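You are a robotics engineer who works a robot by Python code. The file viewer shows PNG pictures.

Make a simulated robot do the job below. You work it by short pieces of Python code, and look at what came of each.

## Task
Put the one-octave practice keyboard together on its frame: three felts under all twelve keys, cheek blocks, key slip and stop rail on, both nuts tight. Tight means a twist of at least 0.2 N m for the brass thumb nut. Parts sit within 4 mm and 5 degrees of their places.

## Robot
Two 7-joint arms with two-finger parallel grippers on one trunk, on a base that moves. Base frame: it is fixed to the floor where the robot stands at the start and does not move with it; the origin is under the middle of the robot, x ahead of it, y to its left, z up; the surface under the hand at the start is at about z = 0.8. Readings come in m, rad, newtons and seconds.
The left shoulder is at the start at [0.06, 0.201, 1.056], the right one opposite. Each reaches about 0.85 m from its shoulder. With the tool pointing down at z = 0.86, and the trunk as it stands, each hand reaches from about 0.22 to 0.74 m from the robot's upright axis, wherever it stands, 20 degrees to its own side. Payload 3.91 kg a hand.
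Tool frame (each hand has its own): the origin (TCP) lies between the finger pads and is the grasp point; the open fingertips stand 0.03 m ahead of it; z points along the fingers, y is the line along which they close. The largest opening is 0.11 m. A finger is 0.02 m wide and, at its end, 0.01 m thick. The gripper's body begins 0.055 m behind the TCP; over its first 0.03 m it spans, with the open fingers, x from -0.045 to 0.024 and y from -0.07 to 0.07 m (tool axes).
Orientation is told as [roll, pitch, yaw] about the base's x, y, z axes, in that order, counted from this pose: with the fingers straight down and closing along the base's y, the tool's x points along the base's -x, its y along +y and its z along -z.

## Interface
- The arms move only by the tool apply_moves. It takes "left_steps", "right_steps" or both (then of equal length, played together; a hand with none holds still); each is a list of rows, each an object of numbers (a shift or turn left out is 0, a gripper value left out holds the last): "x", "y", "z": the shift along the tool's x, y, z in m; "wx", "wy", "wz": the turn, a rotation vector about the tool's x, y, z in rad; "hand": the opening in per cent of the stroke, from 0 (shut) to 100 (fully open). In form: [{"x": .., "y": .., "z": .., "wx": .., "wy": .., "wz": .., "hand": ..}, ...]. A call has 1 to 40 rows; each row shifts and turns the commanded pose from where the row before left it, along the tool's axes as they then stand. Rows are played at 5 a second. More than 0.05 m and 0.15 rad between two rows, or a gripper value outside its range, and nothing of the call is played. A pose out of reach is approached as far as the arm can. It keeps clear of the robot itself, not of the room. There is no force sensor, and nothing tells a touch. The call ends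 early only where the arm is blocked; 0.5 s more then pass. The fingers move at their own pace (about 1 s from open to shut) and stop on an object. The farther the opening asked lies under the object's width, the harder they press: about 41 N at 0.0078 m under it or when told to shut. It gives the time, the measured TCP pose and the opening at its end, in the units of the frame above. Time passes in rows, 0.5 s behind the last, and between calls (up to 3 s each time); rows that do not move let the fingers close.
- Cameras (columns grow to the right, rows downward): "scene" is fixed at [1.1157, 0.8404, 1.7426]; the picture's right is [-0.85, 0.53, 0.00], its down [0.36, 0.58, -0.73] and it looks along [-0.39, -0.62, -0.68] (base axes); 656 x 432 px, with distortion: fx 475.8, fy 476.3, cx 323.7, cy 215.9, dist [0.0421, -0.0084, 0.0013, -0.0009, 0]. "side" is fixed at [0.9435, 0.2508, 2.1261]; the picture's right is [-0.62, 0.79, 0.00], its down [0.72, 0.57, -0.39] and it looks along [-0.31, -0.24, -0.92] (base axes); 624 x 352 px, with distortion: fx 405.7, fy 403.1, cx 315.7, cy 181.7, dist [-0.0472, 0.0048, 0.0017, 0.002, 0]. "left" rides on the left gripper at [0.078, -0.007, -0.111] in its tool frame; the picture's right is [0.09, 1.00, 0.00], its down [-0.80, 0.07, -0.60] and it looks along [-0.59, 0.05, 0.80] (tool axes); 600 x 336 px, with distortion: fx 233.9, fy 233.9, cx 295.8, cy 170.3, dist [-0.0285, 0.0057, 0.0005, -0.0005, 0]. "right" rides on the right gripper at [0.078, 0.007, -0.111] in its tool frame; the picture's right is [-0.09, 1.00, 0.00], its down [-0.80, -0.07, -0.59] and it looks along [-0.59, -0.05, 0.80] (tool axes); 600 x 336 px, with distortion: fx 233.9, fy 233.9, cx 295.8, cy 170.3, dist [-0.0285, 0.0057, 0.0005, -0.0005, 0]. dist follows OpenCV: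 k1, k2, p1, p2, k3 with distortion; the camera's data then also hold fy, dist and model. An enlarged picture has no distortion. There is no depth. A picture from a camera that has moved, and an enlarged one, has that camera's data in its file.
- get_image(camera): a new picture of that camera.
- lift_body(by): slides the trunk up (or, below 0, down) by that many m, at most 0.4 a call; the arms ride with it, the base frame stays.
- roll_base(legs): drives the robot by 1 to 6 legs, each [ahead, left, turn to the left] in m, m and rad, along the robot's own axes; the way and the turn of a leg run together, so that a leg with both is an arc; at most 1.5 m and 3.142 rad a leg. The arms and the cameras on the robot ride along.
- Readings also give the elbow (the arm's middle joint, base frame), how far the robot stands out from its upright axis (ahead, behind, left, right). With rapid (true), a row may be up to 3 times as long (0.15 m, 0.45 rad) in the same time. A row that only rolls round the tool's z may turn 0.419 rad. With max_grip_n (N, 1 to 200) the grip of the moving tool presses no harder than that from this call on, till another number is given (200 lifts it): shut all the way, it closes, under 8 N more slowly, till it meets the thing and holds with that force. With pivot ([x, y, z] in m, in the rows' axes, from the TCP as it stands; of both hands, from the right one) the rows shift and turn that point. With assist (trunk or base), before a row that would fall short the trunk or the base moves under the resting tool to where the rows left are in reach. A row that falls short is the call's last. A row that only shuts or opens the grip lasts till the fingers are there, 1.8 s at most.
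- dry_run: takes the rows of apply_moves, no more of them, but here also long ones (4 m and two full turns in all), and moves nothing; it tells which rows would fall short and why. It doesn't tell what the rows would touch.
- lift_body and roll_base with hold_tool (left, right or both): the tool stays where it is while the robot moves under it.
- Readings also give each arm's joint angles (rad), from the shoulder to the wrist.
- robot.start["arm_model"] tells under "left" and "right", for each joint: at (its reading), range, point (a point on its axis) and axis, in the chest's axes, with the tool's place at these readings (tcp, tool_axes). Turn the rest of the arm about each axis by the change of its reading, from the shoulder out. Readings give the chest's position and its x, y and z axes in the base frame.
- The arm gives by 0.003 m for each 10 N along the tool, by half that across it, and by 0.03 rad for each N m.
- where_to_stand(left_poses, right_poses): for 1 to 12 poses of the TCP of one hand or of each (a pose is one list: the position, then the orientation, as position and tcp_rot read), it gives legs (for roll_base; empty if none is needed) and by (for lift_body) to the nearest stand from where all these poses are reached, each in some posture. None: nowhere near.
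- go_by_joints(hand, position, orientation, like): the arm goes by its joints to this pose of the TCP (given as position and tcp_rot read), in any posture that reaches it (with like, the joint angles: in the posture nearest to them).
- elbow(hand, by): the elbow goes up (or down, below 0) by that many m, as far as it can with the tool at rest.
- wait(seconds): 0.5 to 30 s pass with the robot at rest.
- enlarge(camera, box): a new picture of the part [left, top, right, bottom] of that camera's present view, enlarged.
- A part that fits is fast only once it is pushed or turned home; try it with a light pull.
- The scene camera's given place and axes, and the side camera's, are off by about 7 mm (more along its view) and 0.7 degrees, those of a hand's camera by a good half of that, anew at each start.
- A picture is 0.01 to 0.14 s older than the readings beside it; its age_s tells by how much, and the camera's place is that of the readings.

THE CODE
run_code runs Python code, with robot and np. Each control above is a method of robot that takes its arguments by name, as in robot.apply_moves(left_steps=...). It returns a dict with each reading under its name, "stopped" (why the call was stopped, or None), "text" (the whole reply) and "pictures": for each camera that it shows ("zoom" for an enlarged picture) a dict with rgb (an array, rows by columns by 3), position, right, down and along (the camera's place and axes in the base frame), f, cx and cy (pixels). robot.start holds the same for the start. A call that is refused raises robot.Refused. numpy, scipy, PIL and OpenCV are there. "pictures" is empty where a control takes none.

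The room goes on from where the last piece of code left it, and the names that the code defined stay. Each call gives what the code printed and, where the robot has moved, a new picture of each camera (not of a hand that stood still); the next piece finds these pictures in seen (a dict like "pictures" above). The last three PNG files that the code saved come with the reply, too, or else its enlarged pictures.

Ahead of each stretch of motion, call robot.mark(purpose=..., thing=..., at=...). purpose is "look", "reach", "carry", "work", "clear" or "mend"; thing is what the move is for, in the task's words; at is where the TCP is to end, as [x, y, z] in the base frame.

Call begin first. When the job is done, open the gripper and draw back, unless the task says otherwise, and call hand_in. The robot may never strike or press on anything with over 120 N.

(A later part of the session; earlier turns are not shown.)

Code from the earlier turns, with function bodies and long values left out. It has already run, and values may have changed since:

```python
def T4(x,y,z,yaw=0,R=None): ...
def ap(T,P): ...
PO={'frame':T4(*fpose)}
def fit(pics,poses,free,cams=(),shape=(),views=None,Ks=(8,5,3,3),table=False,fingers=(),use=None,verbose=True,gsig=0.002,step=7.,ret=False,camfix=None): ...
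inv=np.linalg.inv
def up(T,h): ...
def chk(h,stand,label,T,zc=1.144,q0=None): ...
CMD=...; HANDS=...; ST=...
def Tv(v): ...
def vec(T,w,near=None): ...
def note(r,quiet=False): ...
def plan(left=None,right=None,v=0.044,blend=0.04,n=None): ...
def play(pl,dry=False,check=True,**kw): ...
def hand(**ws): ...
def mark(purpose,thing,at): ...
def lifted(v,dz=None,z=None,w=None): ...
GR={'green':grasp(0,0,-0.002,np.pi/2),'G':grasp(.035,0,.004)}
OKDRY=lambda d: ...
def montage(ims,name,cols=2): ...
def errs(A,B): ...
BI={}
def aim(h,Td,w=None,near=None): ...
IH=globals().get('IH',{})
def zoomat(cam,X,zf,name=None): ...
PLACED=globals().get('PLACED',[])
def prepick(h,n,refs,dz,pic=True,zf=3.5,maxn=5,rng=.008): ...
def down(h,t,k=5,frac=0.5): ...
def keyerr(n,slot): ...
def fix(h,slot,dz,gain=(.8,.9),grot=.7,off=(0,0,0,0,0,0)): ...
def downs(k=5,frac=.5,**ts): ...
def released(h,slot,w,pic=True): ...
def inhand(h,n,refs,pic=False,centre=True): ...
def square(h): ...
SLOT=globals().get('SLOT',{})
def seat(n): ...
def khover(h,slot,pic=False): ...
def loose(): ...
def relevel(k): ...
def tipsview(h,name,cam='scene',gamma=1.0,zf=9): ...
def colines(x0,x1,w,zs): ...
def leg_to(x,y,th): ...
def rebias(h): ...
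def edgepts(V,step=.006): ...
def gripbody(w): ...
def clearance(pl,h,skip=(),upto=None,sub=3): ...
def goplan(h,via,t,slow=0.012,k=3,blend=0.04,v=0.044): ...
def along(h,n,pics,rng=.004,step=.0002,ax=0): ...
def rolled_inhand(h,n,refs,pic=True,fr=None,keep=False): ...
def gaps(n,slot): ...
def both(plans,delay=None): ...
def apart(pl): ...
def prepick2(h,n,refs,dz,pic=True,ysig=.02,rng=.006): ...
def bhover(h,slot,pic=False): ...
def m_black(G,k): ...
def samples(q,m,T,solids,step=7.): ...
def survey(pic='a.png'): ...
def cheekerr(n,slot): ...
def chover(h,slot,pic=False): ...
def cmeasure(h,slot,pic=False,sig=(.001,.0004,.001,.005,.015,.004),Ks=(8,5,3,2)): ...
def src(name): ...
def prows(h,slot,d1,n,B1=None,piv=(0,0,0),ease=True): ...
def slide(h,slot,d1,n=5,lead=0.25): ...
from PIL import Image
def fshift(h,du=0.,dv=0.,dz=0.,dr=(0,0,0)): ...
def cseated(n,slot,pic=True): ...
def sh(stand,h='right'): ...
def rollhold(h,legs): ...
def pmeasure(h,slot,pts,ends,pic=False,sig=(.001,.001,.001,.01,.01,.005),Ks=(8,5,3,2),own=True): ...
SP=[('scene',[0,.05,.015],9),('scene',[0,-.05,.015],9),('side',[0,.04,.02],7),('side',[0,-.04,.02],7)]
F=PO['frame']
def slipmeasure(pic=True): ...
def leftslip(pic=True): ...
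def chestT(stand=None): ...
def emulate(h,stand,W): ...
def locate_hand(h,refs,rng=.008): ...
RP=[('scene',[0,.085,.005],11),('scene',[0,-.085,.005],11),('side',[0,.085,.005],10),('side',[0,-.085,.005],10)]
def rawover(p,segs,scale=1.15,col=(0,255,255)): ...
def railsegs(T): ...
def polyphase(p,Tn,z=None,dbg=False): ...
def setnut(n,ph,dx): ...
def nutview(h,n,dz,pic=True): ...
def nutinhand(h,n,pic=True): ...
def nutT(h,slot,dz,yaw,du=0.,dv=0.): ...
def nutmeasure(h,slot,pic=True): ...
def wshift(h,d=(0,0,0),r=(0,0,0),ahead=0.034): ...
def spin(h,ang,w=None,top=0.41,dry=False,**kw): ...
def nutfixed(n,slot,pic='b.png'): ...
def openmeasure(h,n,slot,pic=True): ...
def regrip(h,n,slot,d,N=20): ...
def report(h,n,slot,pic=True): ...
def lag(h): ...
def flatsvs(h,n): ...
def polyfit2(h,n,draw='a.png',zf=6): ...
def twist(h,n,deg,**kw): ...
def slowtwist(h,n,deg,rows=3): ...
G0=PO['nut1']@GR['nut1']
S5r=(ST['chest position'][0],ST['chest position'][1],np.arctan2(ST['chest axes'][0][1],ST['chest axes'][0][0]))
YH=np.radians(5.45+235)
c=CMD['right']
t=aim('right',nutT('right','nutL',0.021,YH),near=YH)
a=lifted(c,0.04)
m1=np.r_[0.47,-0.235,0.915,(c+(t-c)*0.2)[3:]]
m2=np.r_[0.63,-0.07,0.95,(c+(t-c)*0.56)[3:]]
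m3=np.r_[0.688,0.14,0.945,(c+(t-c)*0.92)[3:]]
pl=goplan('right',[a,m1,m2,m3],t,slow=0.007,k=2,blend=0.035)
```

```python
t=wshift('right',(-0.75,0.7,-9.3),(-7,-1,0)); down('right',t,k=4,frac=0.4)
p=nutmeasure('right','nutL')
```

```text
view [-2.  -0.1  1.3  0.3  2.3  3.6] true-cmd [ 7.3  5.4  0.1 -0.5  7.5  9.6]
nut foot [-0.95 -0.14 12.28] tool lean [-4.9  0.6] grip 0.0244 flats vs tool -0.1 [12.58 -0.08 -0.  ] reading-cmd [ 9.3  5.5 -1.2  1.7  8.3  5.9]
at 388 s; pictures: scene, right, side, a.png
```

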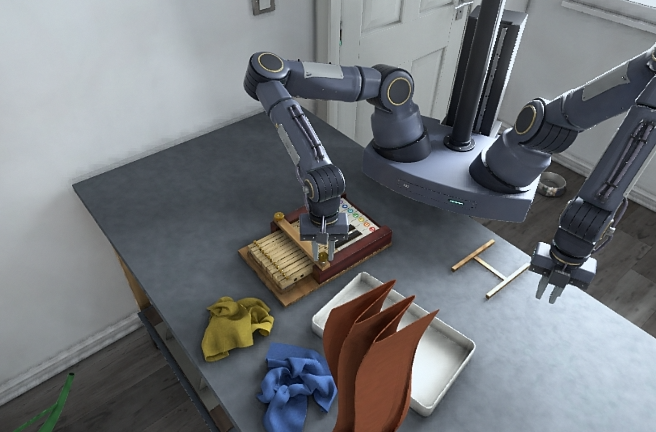

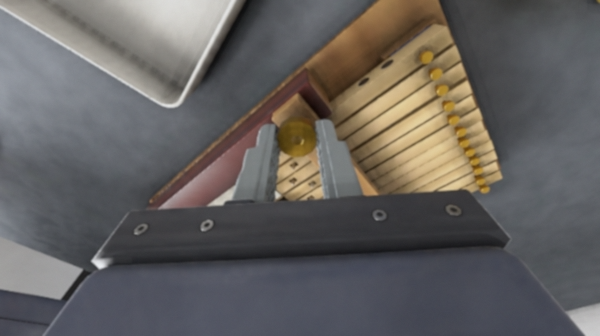

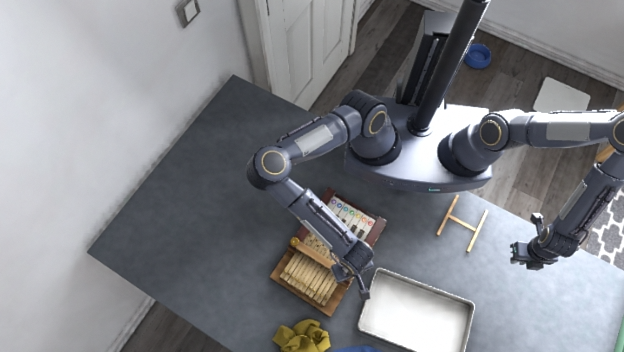

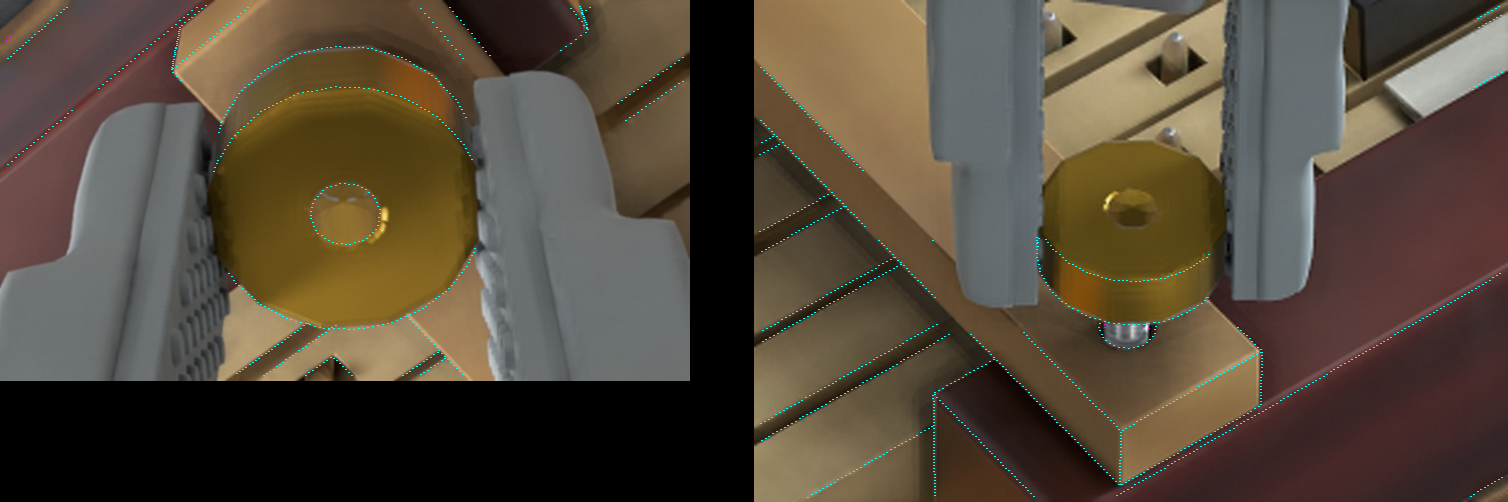

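```python
t=wshift('right',(0.65,0.05,-7.5),(0,3,0)); down('right',t,k=5,frac=0.1)
p=nutmeasure('right','nutL')
```

```text
view [-1.9 -0.8  0.6 -0.4  1.7  4. ] true-cmd [ 7.6  5.3  1.5 -5.6 -0.9  8. ]
nut foot [-0.33 -0.4   6.15] tool lean [7.  4.6] grip 0.0244 flats vs tool -0.0 [12.59 -0.1   0.03] reading-cmd [ 9.5  6.1  0.8 -4.3  0.2  4. ]
at 389 s; pictures: scene, right, side, a.png
```

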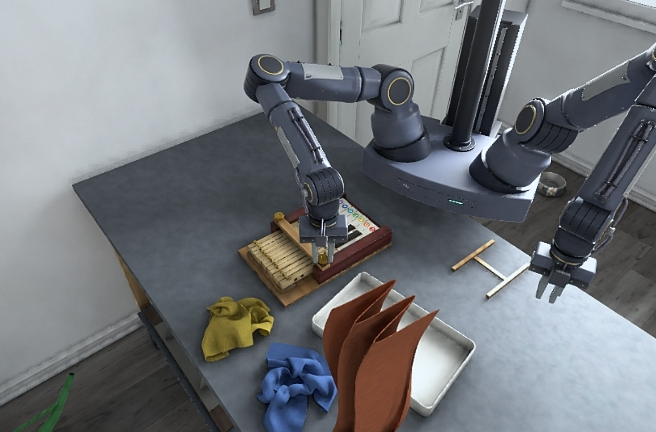

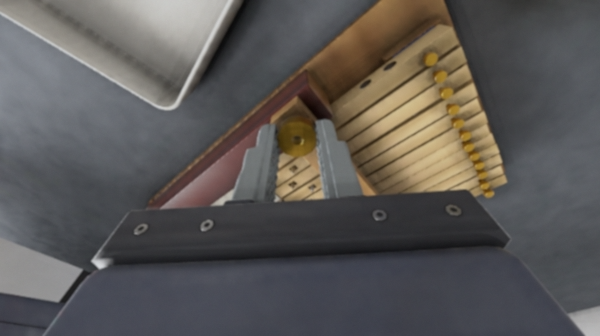

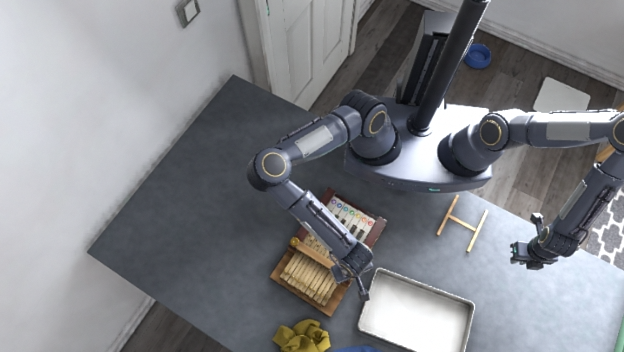

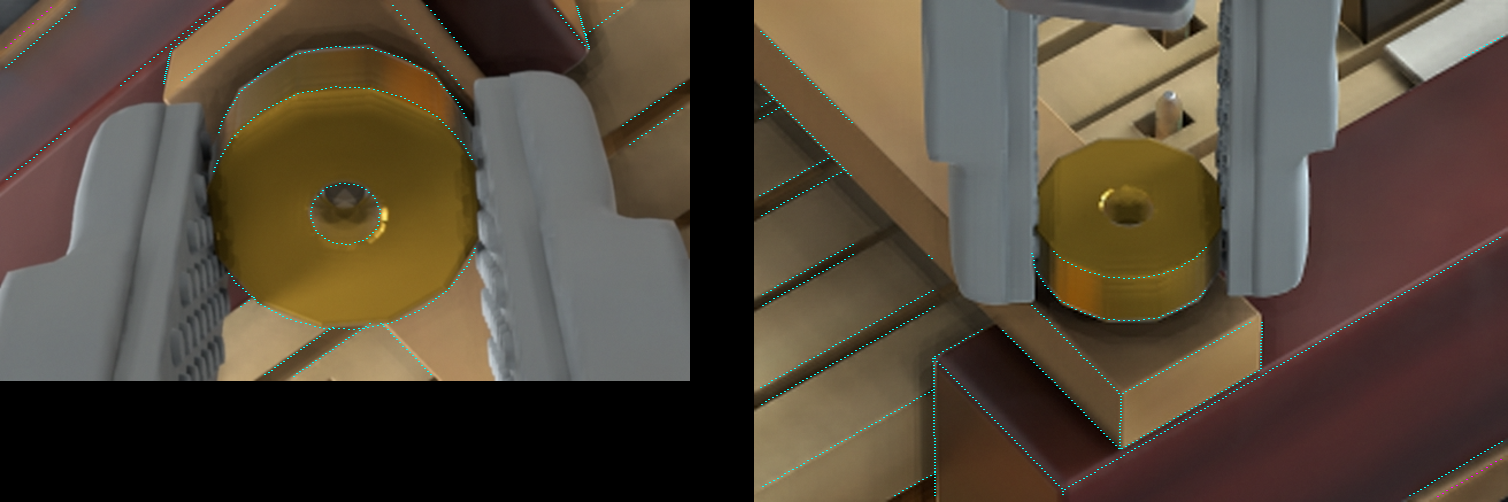

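```python
def spinp(h,angs,piv=None):
    rows=[{'wz':round(float(a),6)} for a in angs]; d=robot.dry_run(**{h+'_steps':rows})
    if not OKDRY(d): print(d['text']); return None
    r=robot.apply_moves(**{h+'_steps':rows},**({} if piv is None else {'pivot':[float(x) for x in piv]})); note(r)
    if r.get('stopped'): raise RuntimeError('stopped')
    tot=sum(x['wz'] for x in rows); Pv=T4(*(piv if piv is not None else (0,0,0)))
    CMD[h]=vec(Tv(CMD[h])@Pv@T4(0,0,0,tot)@inv(Pv),CMD[h][6],CMD[h][5]-tot); return r
ang=np.r_[.15,.25,.3,.35,[.41]*14,.25]; ang*=np.radians(390)/ang.sum(); print(ang.max())
mark('work','second brass thumb nut',CMD['right'])
try: r=spinp('right',ang,piv=(0.0015,-0.0001,0.))
except robot.Refused as ex: print('refused',ex); r=None
if r: PO['nut1']=up(PO['nut1'],-.001); print(ST['right_joint angles'],ST['right_elbow']); p=nutmeasure('right','nutL'); nutfixed('nut1','nutL')
```

```text
0.39641782300268935
[-0.44, 0.93, -0.574, 1.775, 0.199, 0.557, 3.033] [0.555, 0.1185, 1.3748]
view [-2.1 -0.3  0.3 -1.2  2.2  2.6] true-cmd [ 7.5  5.4 -0.  -7.6 -0.   3.3]
nut foot [-0.35 -0.15  4.64] tool lean [5.2 0.1] grip 0.0244 flats vs tool -0.3 [12.43 -0.25  0.14] reading-cmd [ 9.6  5.6 -0.4 -7.6  2.5  0.7]
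sc/nut1 n99 m0.94
nut by the scene camera [-0.3  0.   5.1]
at 394 s; pictures: scene, right, side, a.png, b.png
```

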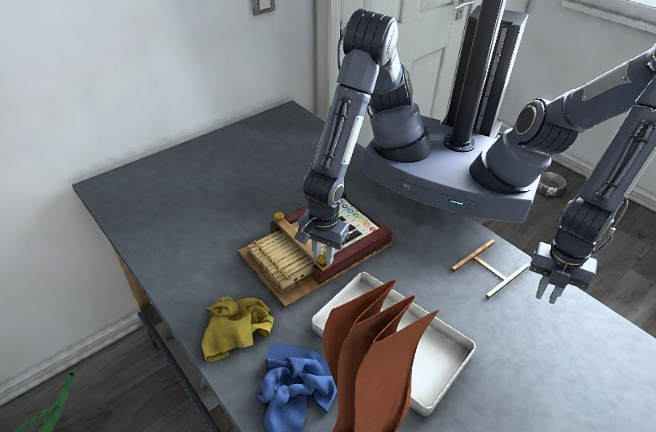

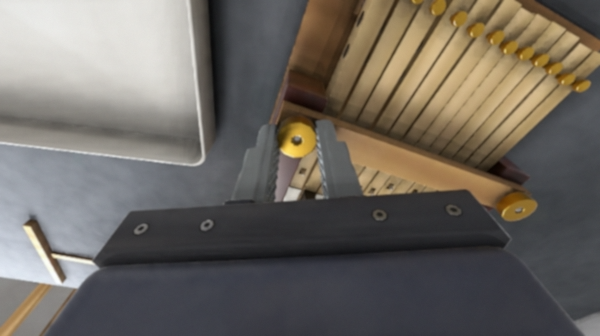

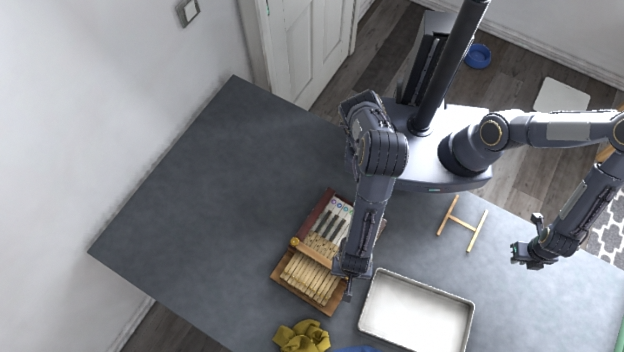

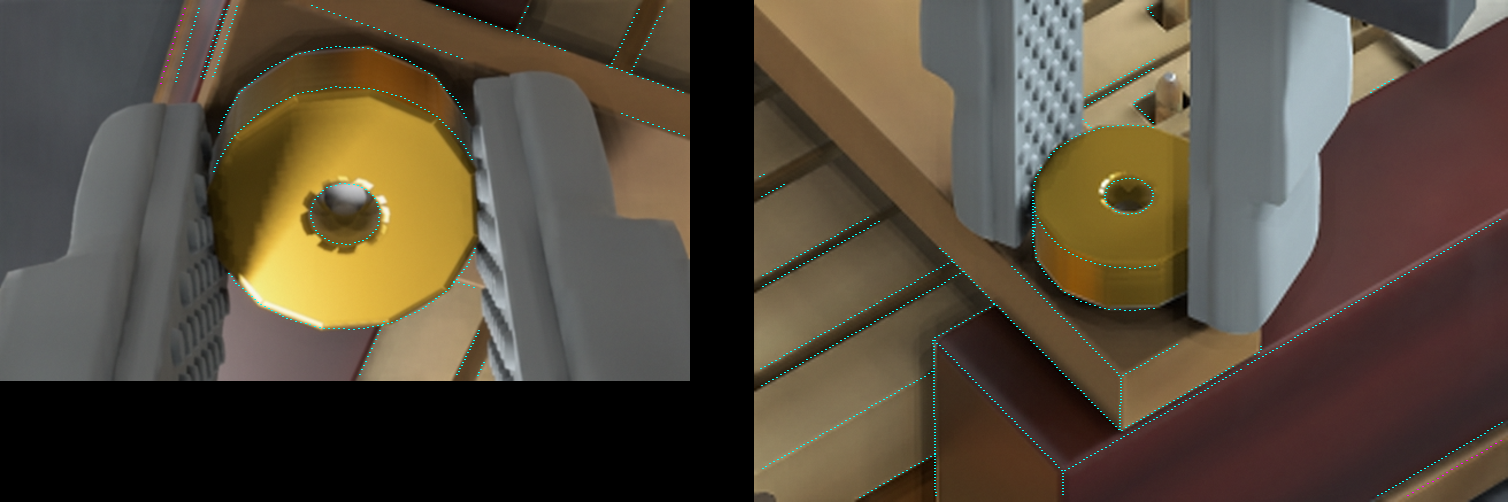

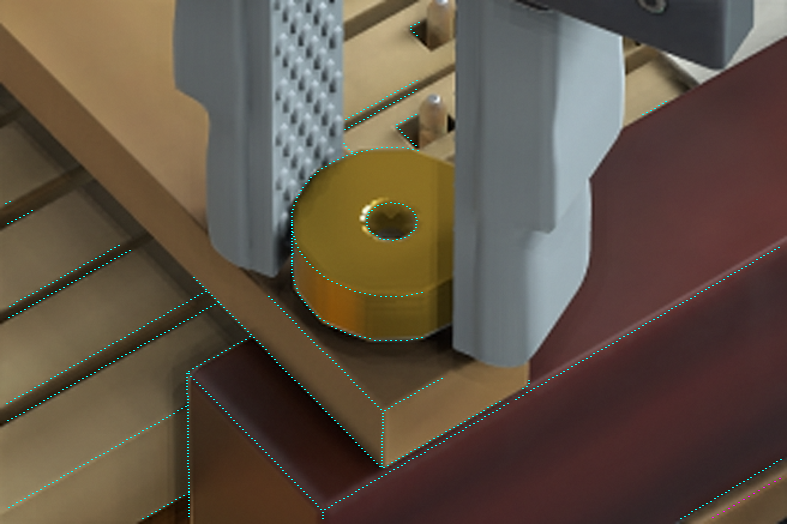

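```python
hand(right=0.035); IH.pop('right'); PO['nut1']=F@seat('nutL')@T4(-.0003,0,.0051)
dw=F[:3,:3].T@(Tv(CMD['right'])[:3,:3]@np.array([1.5,-0.1,0])); print(dw)
play({'right':np.array([wshift('right',(dw[0],dw[1],-0.6),(0,-2,0))])},check=False)
spin('right',-np.radians(390)); print(ST['right_joint angles'])
q,tcp,ph=openmeasure('right','nut1','nutL')
if np.abs(tcp[:2]-[-.3,0]).max()<1.3:
    d=np.r_[(np.array([-.3,0])-tcp[:2])*0.6,0]; regrip('right','nut1','nutL',d if np.abs(d).max()>0.4 else np.zeros(3),N=20)
    spin('right',np.radians(375)); PO['nut1']=up(PO['nut1'],-.001); p=report('right','nut1','nutL')
```

```text
[ 1.3194  0.7205 -0.0077]
[0.466, 0.979, 0.679, 1.768, -1.215, 0.986, -2.761]
view [-2.7 -0.9 -0.2  1.7  1.1  2.3] true-cmd [ 8.6  5.8 -1.  -5.4  7.2 10.7]
sc/nut1 n44 m0.53
nut by the scene camera [-0.25 -0.04  5.03]
nut in tool [-1.25 -0.6  31.41] tips at [0.87 0.24 6.44] lean [ 0.3 -2. ] flats 0.5 vs tool -0.3 [12.62 -0.05 -0.42] grip 0.0345 reading-cmd [11.3  6.7 -0.8 -3.7  6.3  8.3]
grip 0.0245
view [-2.3 -0.3  0.5  0.5  2.7  3.9] true-cmd [ 8.   5.2 -1.4 -6.8  5.8  4. ]
sc/nut1 n35 m0.40
nut by the scene camera [-0.35  0.04  4.02]
tips at [-0.39 -0.45  6.05] flats 16.5 vs tool 1.2 [12.61  0.01 -0.3 ] grip 0.0245 reading-cmd [10.4  5.5 -1.9 -4.5  7.3  0.1] [-0.464, 0.948, -0.614, 1.777, 0.265, 0.553, 2.717]
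at 405 s; pictures: scene, right, side, a.png
```

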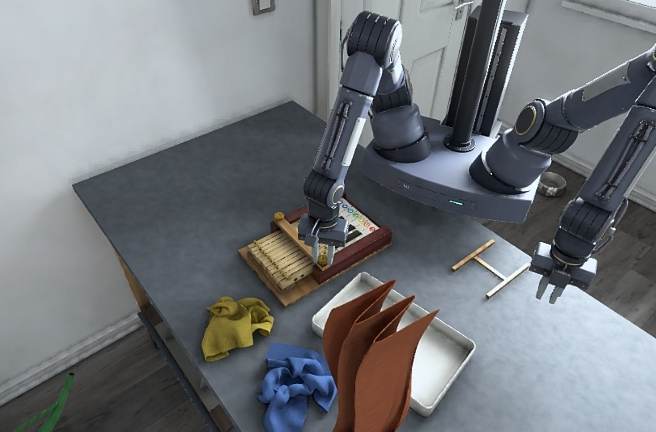

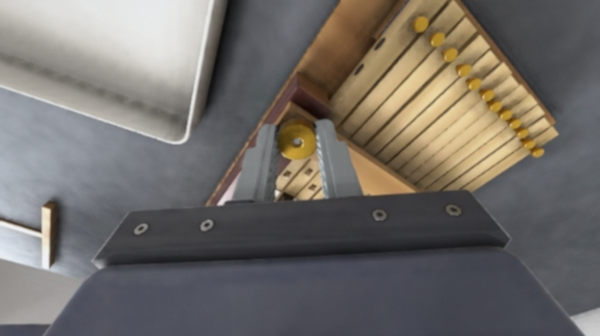

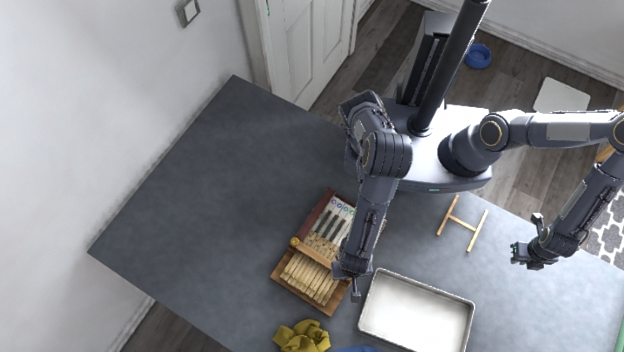

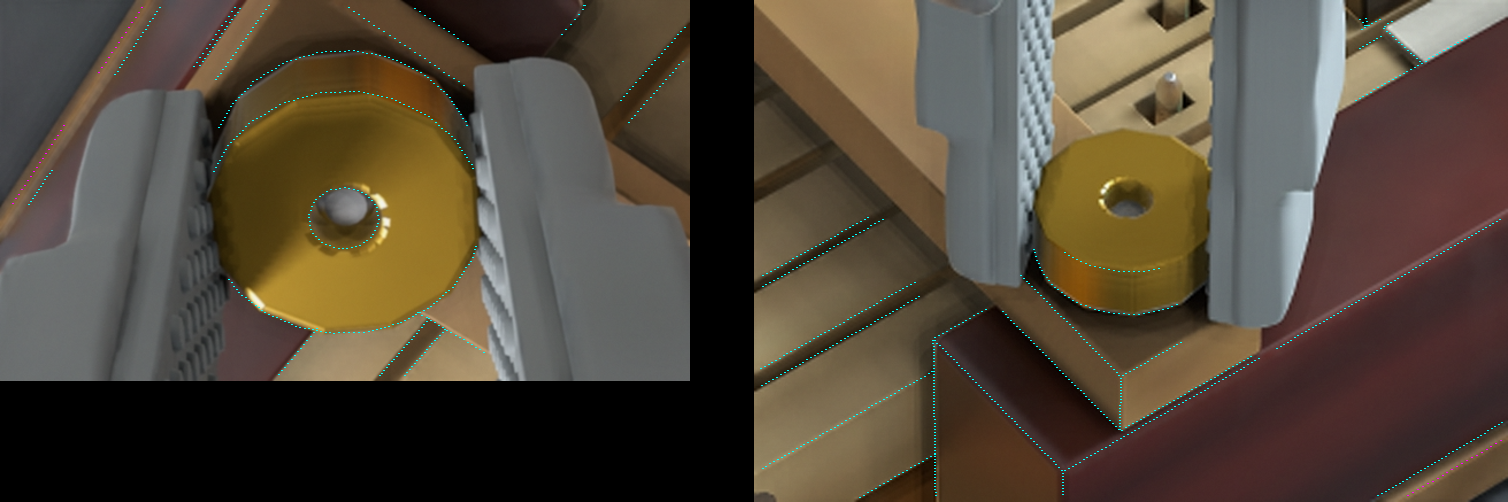

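```python
hand(right=0.035); spin('right',-np.radians(360)); regrip('right','nut1','nutL',np.zeros(3),N=20)
spin('right',np.radians(360)); PO['nut1']=up(PO['nut1'],-.001); p=report('right','nut1','nutL')
```

```text
grip 0.0247
view [-2.6  0.2 -0.1  1.1  2.2  3.4] true-cmd [ 7.9  5.  -0.1 -6.1  2.1  5.3]
sc/nut1 n47 m0.61
nut by the scene camera [-0.28 -0.    3.1 ]
tips at [-0.66 -0.7   7.37] flats 15.5 vs tool 0.1 [12.62  0.02 -0.12] grip 0.0247 reading-cmd [10.5  4.8  0.  -3.8  2.9  1.9] [-0.469, 0.948, -0.62, 1.775, 0.267, 0.562, 2.716]
at 415 s; pictures: scene, side, a.png
```

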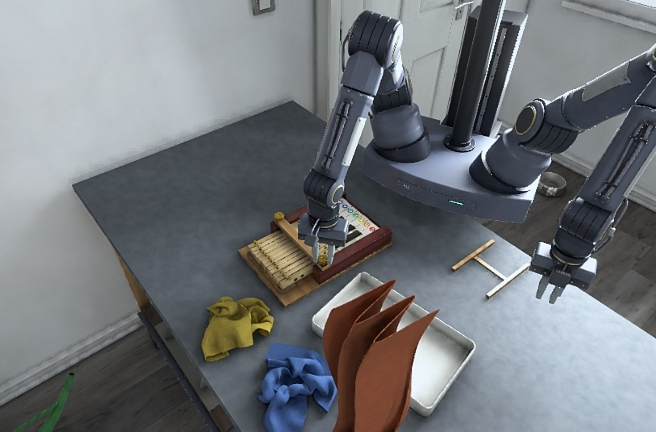

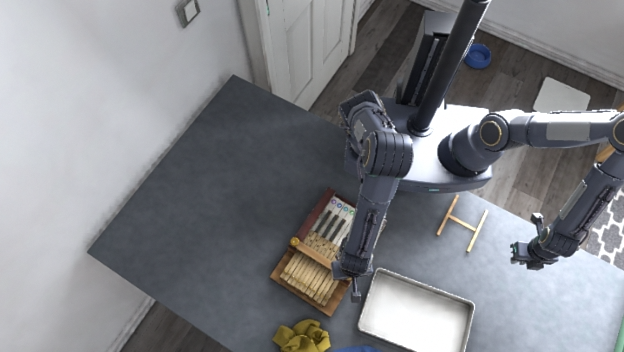

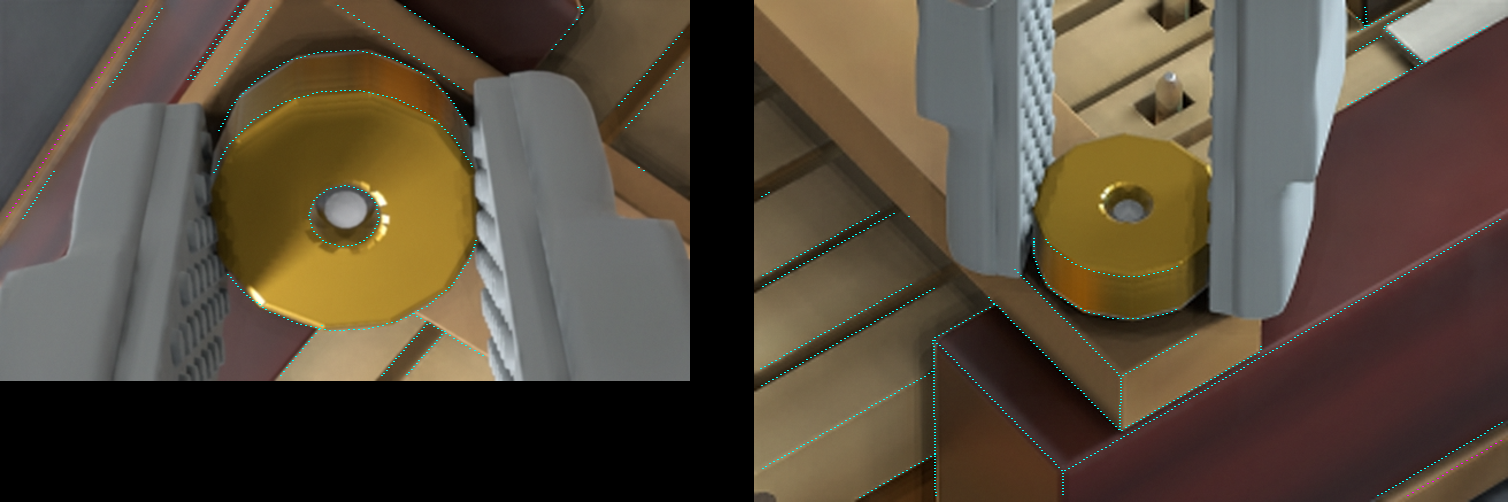

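```python
hand(right=0.035); spin('right',-np.radians(360)); regrip('right','nut1','nutL',np.array([0.2,0.3,-1.2]),N=45)
ang=np.r_[.25,[.41]*10,.25,.1,.05]; ang*=np.radians(260)/ang.sum(); spinp('right',ang); PO['nut1']=up(PO['nut1'],-.0007); TL=260
p=report('right','nut1','nutL'); a1=polyfit2('right','nut1'); LG=[(TL,round(lag('right'),1),round(BI['right'][5]*1000,1),a1)]
def step(deg):
    global TL
    d=np.radians(deg); spinp('right',d*np.array([.35,.35,.2,.1]) if deg>10 else d*np.array([.4,.35,.25])); TL+=deg
    Tr=locate_hand('right',['frame']+PLACED,rng=.004); a=polyfit2('right','nut1'); yaw=np.degrees(vec(HANDS['right'][0],0,CMD['right'][5])[5])
    LG.append((TL,round(lag('right'),1),round(BI['right'][5]*1000,1),a,round((a-yaw+15)%30-15,1),HANDS['right'][1])); return LG[-1]
for k in range(4):
    if (LG[-1][1]+LG[-1][2])/2>17.5: break
    r_=step(20)
    if abs(r_[4])>3: break
print(LG,ST['right_joint angles'])
```

```text
grip 0.0244
view [-2.4  0.9  1.3 -2.8 -0.9  4.3] true-cmd [ 8.9  5.  -0.2  5.9 -3.   4.3]

nut by the scene camera [-0.3  0.   2.4]
tips at [ 0.81 -0.65  5.99] flats 26.0 vs tool 0.7 [12.67  0.49 -0.26] grip 0.0243 reading-cmd [11.3  4.  -1.5  7.7 -0.7  0. ] [-0.201, 0.853, -0.241, 1.777, -0.332, 0.559, 1.459]
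flats at 26.5, vs tool 1.2; score 0.54 (worst 0.38) [12.7  0.5 -0.2]
view [-0.9  2.1 -0.7 -2.3  0.6  3.2] true-cmd [ 8.8  4.8 -0.3  4.  -0.3 -2.2]
flats at 5.0, vs tool 0.0; score 0.55 (worst 0.37) [12.6  0.4 -0.2]
view [-1.4 -0.8 -0.2 -3.7  1.2  2.6] true-cmd [ 8.6  4.6 -0.6  1.8  0.4  1.2]
flats at 14.5, vs tool -0.7; score 0.50 (worst 0.34) [12.6  0.4 -0.1]
view [-1.9 -0.7  0.3 -1.9  2.2  4.4] true-cmd [ 8.2  4.5 -0.6 -0.6  1.   6. ]
flats at 25.5, vs tool 0.1; score 0.48 (worst 0.34) [12.5  0.2 -0.1]
view [-2.6  0.2 -0.1  2.3  2.1  5.8] true-cmd [ 7.8  4.6 -0.5 -2.3  0.5 15.8]
flats at 8.0, vs tool 2.1; score 0.44 (worst 0.30) [12.5  0.  -0.3]
[(260, np.float64(0.0), np.float64(4.3), np.float64(26.5)), (280, np.float64(-5.4), np.float64(-2.2), np.float64(5.0), np.float64(0.0), 0.0243), (300, np.float64(-1.5), np.float64(1.2), np.float64(14.500000000000002), np.float64(-0.7), 0.0243), (320, np.float64(1.6), np.float64(6.0), np.float64(25.5), np.float64(0.1), 0.0243), (340, np.float64(10.0), np.float64(15.8), np.float64(8.0), np.float64(2.1), 0.0244)] [-0.415, 0.925, -0.538, 1.77, 0.126, 0.552, 2.477]
at 428 s; pictures: scene, right, side, a.png
```

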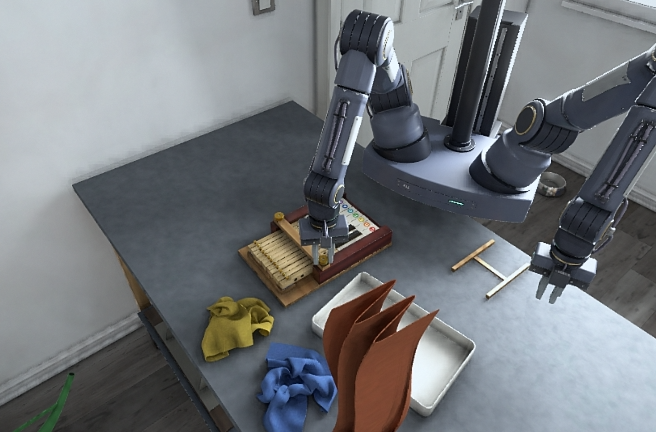

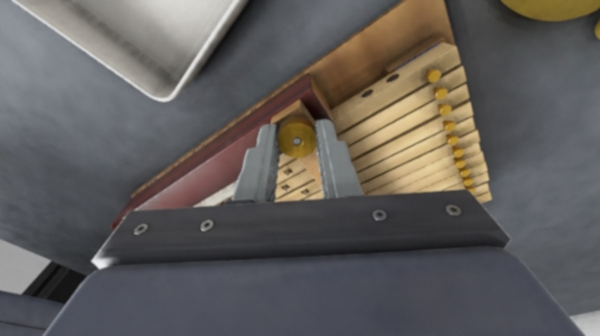

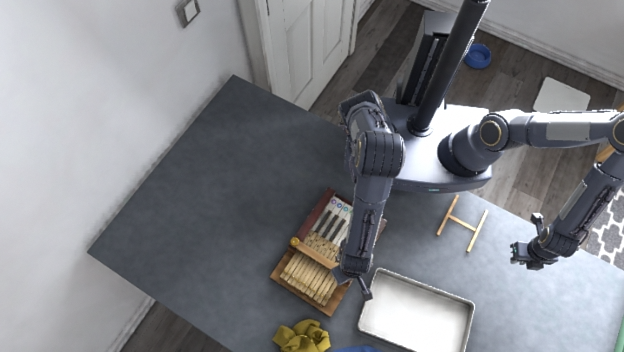

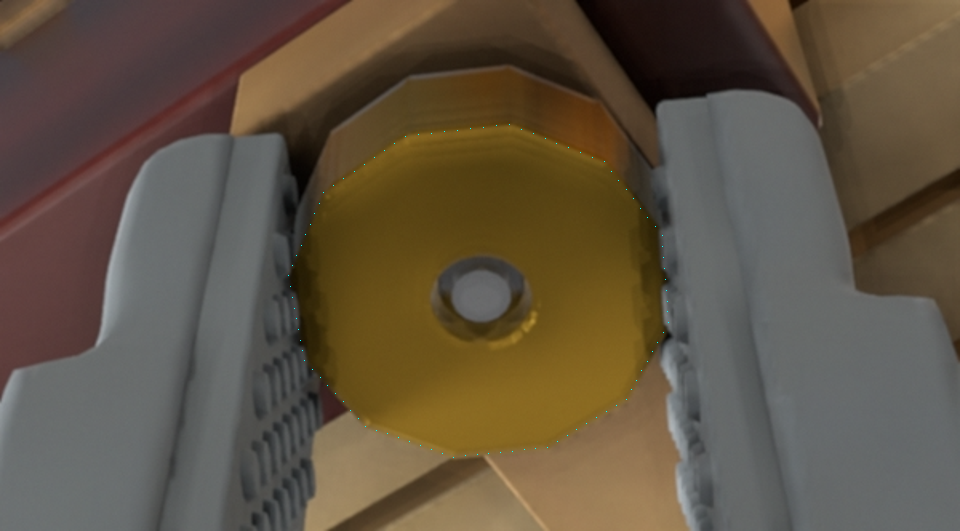

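```python
for k in range(3):
    r_=step(5)
    if (r_[1]+r_[2])/2>20.5 or r_[4]>5: break
for x in LG: print(x)
print(ST['right_joint angles'])
```

```text
view [-2.6 -0.5 -1.1  0.7  1.2  4.6] true-cmd [ 7.8  4.8 -0.6 -1.9  0.9 17.9]
flats at 4.0, vs tool 3.0; score 0.47 (worst 0.33) [12.5  0.1 -0.2]
view [-2.2  0.4  0.2  0.1  1.6  5. ] true-cmd [ 8.   5.  -0.5 -3.1  2.7 19.7]
flats at 0.5, vs tool 4.4; score 0.47 (worst 0.33) [12.5  0.1 -0.2]
view [-1.8  0.3  1.5 -0.5  1.4  4.1] true-cmd [ 8.4  5.5 -0.5 -2.2  4.8 15.7]
flats at 29.0, vs tool 8.1; score 0.51 (worst 0.36) [12.5  0.1 -0.2]
(260, np.float64(0.0), np.float64(4.3), np.float64(26.5))
(280, np.float64(-5.4), np.float64(-2.2), np.float64(5.0), np.float64(0.0), 0.0243)
(300, np.float64(-1.5), np.float64(1.2), np.float64(14.500000000000002), np.float64(-0.7), 0.0243)
(320, np.float64(1.6), np.float64(6.0), np.float64(25.5), np.float64(0.1), 0.0243)
(340, np.float64(10.0), np.float64(15.8), np.float64(8.0), np.float64(2.1), 0.0244)
(345, np.float64(13.3), np.float64(17.9), np.float64(4.0), np.float64(3.0), 0.0244)
(350, np.float64(14.8), np.float64(19.7), np.float64(0.5), np.float64(4.4), 0.0243)
(355, np.float64(11.6), np.float64(15.7), np.float64(29.000000000000004), np.float64(8.1), 0.0245)
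[-0.456, 0.946, -0.597, 1.773, 0.229, 0.552, 2.653]
at 431 s; pictures: scene, right, side, a.png
```

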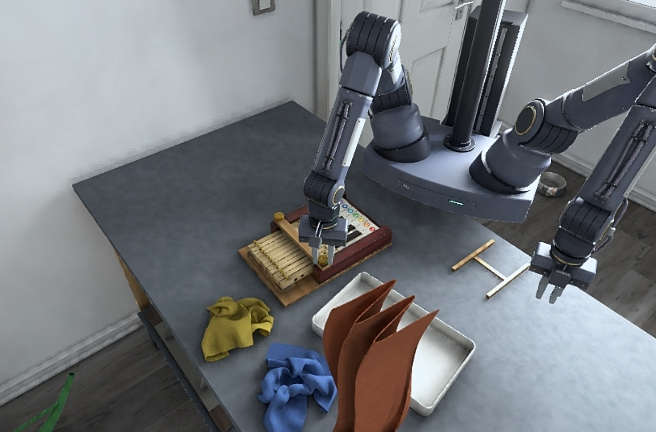

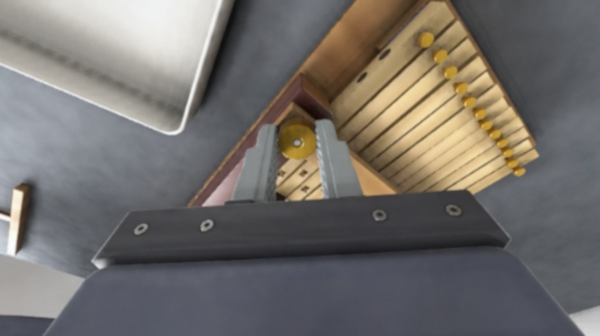

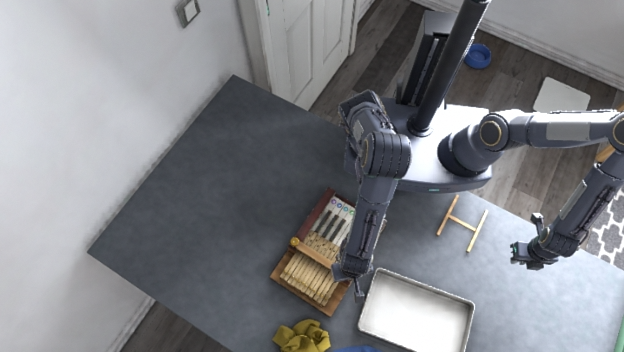

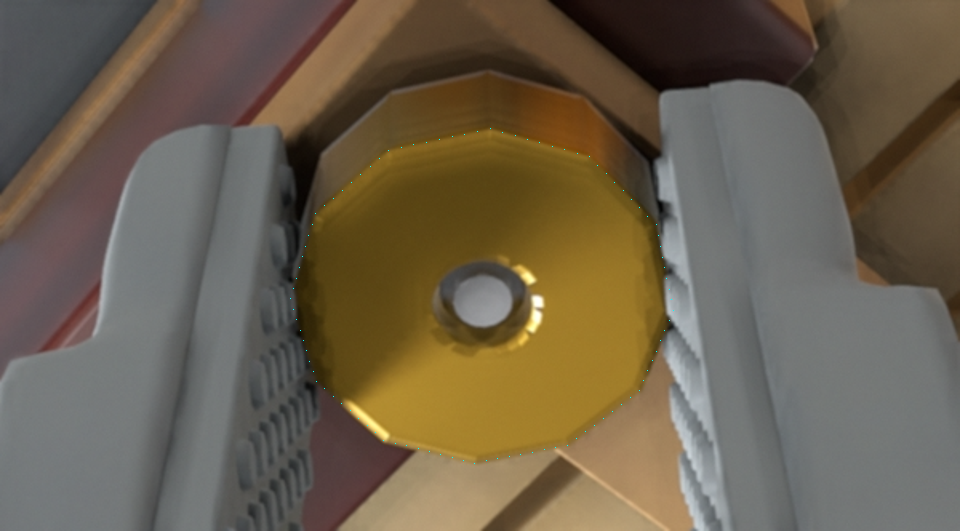

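```python
cb=BI['right'][5]*1000; lb=lag('right')
mark('clear','second brass thumb nut',CMD['right']); hand(right=0.045)
Tr=locate_hand('right',['frame']+PLACED,rng=.004); polyfit2('right','nut1')
print('spring-back: reading %.1f, camera %.1f mrad'%(lb-lag('right'),cb-BI['right'][5]*1000)); PLACED.append('nut1'); SLOT['nut1']='nutL'
c=CMD['right']; print(np.round(c,3))
b=np.array([0.64,-0.10,1.0,0,0,c[5]+1.6,0.06]); a=lifted(c,0.05); m1=a+(b-a)*0.3; m1[2]=0.985
pl=plan(right=[a,m1,b],blend=0.02); print(np.round(pl['right'],3)); play(pl,dry=True); clearance(pl,'right')
```

```text
view [-1.4 -0.2 -0.7 -1.1  0.4  2.7] true-cmd [ 7.1  6.5 -0.1 -1.9  4.4  6.4]
flats at 29.0, vs tool 8.5; score 0.58 (worst 0.35) [12.6  0.1 -0.2]
spring-back: reading 7.8, camera 9.3 mrad
[ 0.693  0.183  0.903  0.005 -0.005 -2.264  0.045]
[[ 0.693  0.183  0.916  0.005 -0.005 -2.264  0.045]
 [ 0.693  0.181  0.947  0.005 -0.005 -2.252  0.045]
 [ 0.689  0.158  0.962  0.005 -0.004 -2.121  0.045]
 [ 0.684  0.134  0.971  0.004 -0.004 -1.987  0.045]
 [ 0.68   0.11   0.98   0.004 -0.004 -1.853  0.045]
 [ 0.675  0.087  0.986  0.003 -0.003 -1.719  0.045]
 [ 0.671  0.063  0.988  0.003 -0.003 -1.585  0.051]
 [ 0.666  0.039  0.989  0.002 -0.002 -1.451  0.051]
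 [ 0.662  0.016  0.991  0.002 -0.002 -1.317  0.051]
 [ 0.657 -0.008  0.993  0.002 -0.002 -1.183  0.06 ]
 [ 0.653 -0.032  0.995  0.001 -0.001 -1.05   0.06 ]
 [ 0.648 -0.055  0.997  0.001 -0.001 -0.916  0.06 ]
 [ 0.644 -0.079  0.998  0.    -0.    -0.782  0.06 ]
 [ 0.641 -0.094  1.     0.    -0.    -0.696  0.06 ]
 [ 0.64  -0.1    1.     0.     0.    -0.664  0.06 ]]
15 rows; every row is in reach
15 rows; gaps: hand-rail 3.9 @0.0; hand-nut1 8.8 @0.0; hand-cheek2 16.1 @0.0; hand-frame 17.0 @0.0; hand-k1 25.4 @0.0; hand-D 25.5 @0.0; hand-C 25.5 @0.0
at 431 s; pictures: scene, right, side, a.png
```

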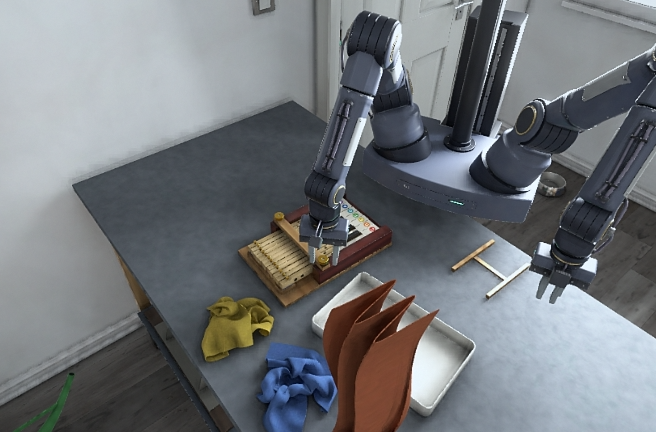

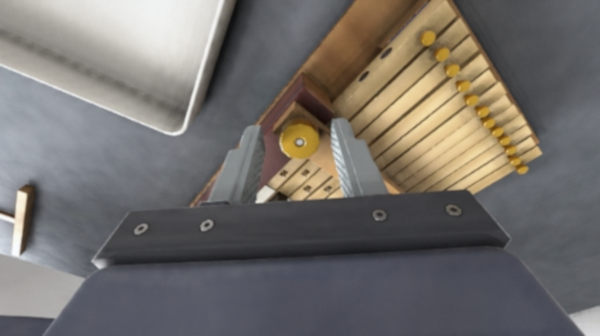

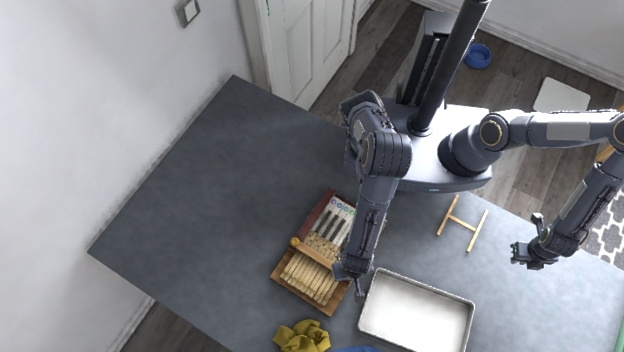

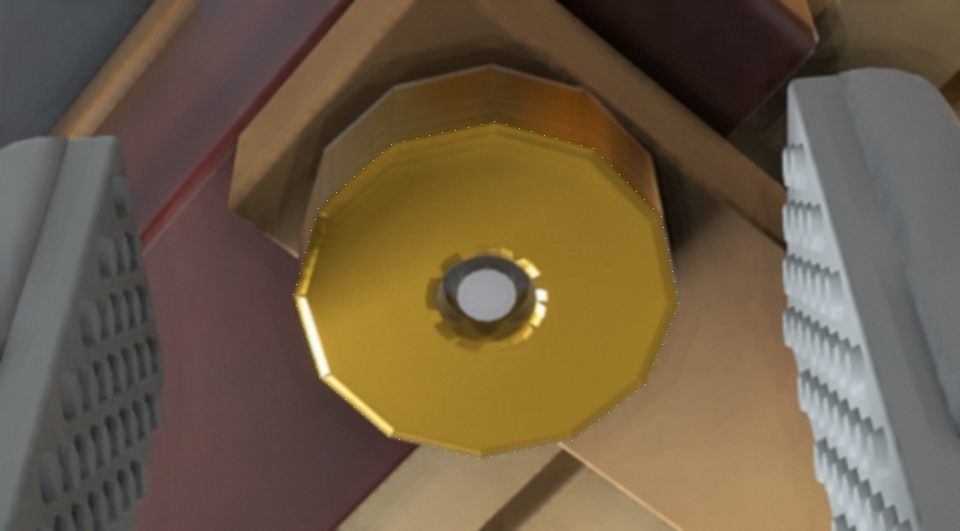

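```python
mark('clear','second brass thumb nut',b); play(pl)
survey()
cseated('cheek1','cheekR',pic=False); cseated('cheek2','cheekL',pic=False)
Pg=PO['rail']; T=[zoomat(c,ap(Pg,p),z) for c,p,z in RP]; fit(T,PO,{'rail':[.001,.001,.001,.004,.004,.004]},Ks=(6,4,3,2),use=['rail']); print('rail',errs(PO['rail'],F@seat('rail')))
Pp=PO['slip']; T=[zoomat(c,ap(Pp,p),z) for c,p,z in SP]; fit(T,PO,{'slip':[.001,.001,.001,.004,.004,.004]},Ks=(6,4,3,2),use=['slip']); print('slip',errs(PO['slip'],F@seat('slip')))
nutfixed('nut2','nutR',None); nutfixed('nut1','nutL',None)
A=[zoomat('scene',ap(F,[.18,0,.03]),3.3),zoomat('side',ap(F,[.18,0,.03]),2.6),zoomat('scene',ap(F@seat('nutL'),[0,0,.005]),16),zoomat('scene',ap(F@seat('nutR'),[0,0,.005]),16)]
montage([Image.fromarray(p['rgb']).resize((int(p['rgb'].shape[1]*1.2),int(p['rgb'].shape[0]*1.2)),Image.BICUBIC) for p in A],'b.png')
```

```text
C C hole [-0.1   0.54  0.16] front pin [-0.1  -0.02  0.17] tail [-0.1   1.15  0.15] rot [-0.06  0.08  4.08]
C# k1 hole [0.88 0.2  0.51] front pin [ 0.88 -0.06  0.82] tail [0.88 0.59 0.06] rot [-0.32  3.02  2.58]
D D hole [0.23 0.68 0.29] front pin [0.23 0.6  0.43] tail [0.23 0.76 0.15] rot [-0.54  0.96  0.57]
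D# k2 hole [ 0.17 -0.17  0.43] front pin [0.17 0.31 0.69] tail [ 0.16 -0.87  0.05] rot [-0.2   2.55 -4.69]
E E hole [-0.77 -0.01  0.28] front pin [-0.77  0.4   0.38] tail [-0.77 -0.46  0.16] rot [-1.14  0.76 -2.98]
F F hole [ 0.68 -0.21  0.38] front pin [0.69 0.6  0.46] tail [ 0.68 -1.09  0.3 ] rot [-0.    0.55 -5.85]
F# k4 hole [-0.5   0.01  0.54] front pin [-0.5   0.4   0.81] tail [-0.5  -0.58  0.14] rot [-0.24  2.68 -3.89]
G G hole [0.59 0.5  0.29] front pin [0.59 0.64 0.43] tail [0.59 0.35 0.13] rot [ 0.53  1.04 -1.02]
G# k3 hole [1.24 0.75 0.41] front pin [1.24 0.39 0.71] tail [ 1.24  1.29 -0.03] rot [0.17 2.92 3.58]
A A hole [0.79 0.64 0.26] front pin [ 0.79 -0.29  0.32] tail [0.78 1.65 0.19] rot [-0.2   0.45  6.74]
A# k5 hole [-1.1  -0.09  0.21] front pin [-1.1  -0.37  0.26] tail [-1.1   0.32  0.13] rot [0.26 0.54 2.74]
B B hole [-0.42 -0.17  0.24] front pin [-0.42  0.22  0.43] tail [-0.42 -0.59  0.02] rot [ 0.03  1.43 -2.82]
sc/cheek1 n309 m0.30  si/cheek1 n187 m0.48
cheek1 hole bottom [-0.67  0.21  0.44] hole top [-0.52 -0.08] front peg [-0.67  0.66  1.07] rot [ 6.54  3.34 -2.4 ]
sc/cheek2 n539 m0.43  si/cheek2 n278 m0.58
cheek2 hole bottom [-0.62  0.04  0.83] hole top [-0.63  0.02] front peg [-0.62 -0.49  0.79] rot [ 0.4  -0.21  2.86]
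sc/rail n450 m0.46  si/rail n351 m0.28
rail [ -0.17   0.24   2.26  -0.91 -11.36  -0.03]
sc/slip n130 m0.15  si/slip n218 m0.30
slip [ 0.04 -0.44  0.63 -1.18  5.82  5.12]
sc/nut2 n137 m0.64
nut by the scene camera [-0.28 -0.01  2.27]
sc/nut1 n150 m0.96
nut by the scene camera [-0.33 -0.02  2.15]
at 435 s; pictures: scene, right, side, b.png
```

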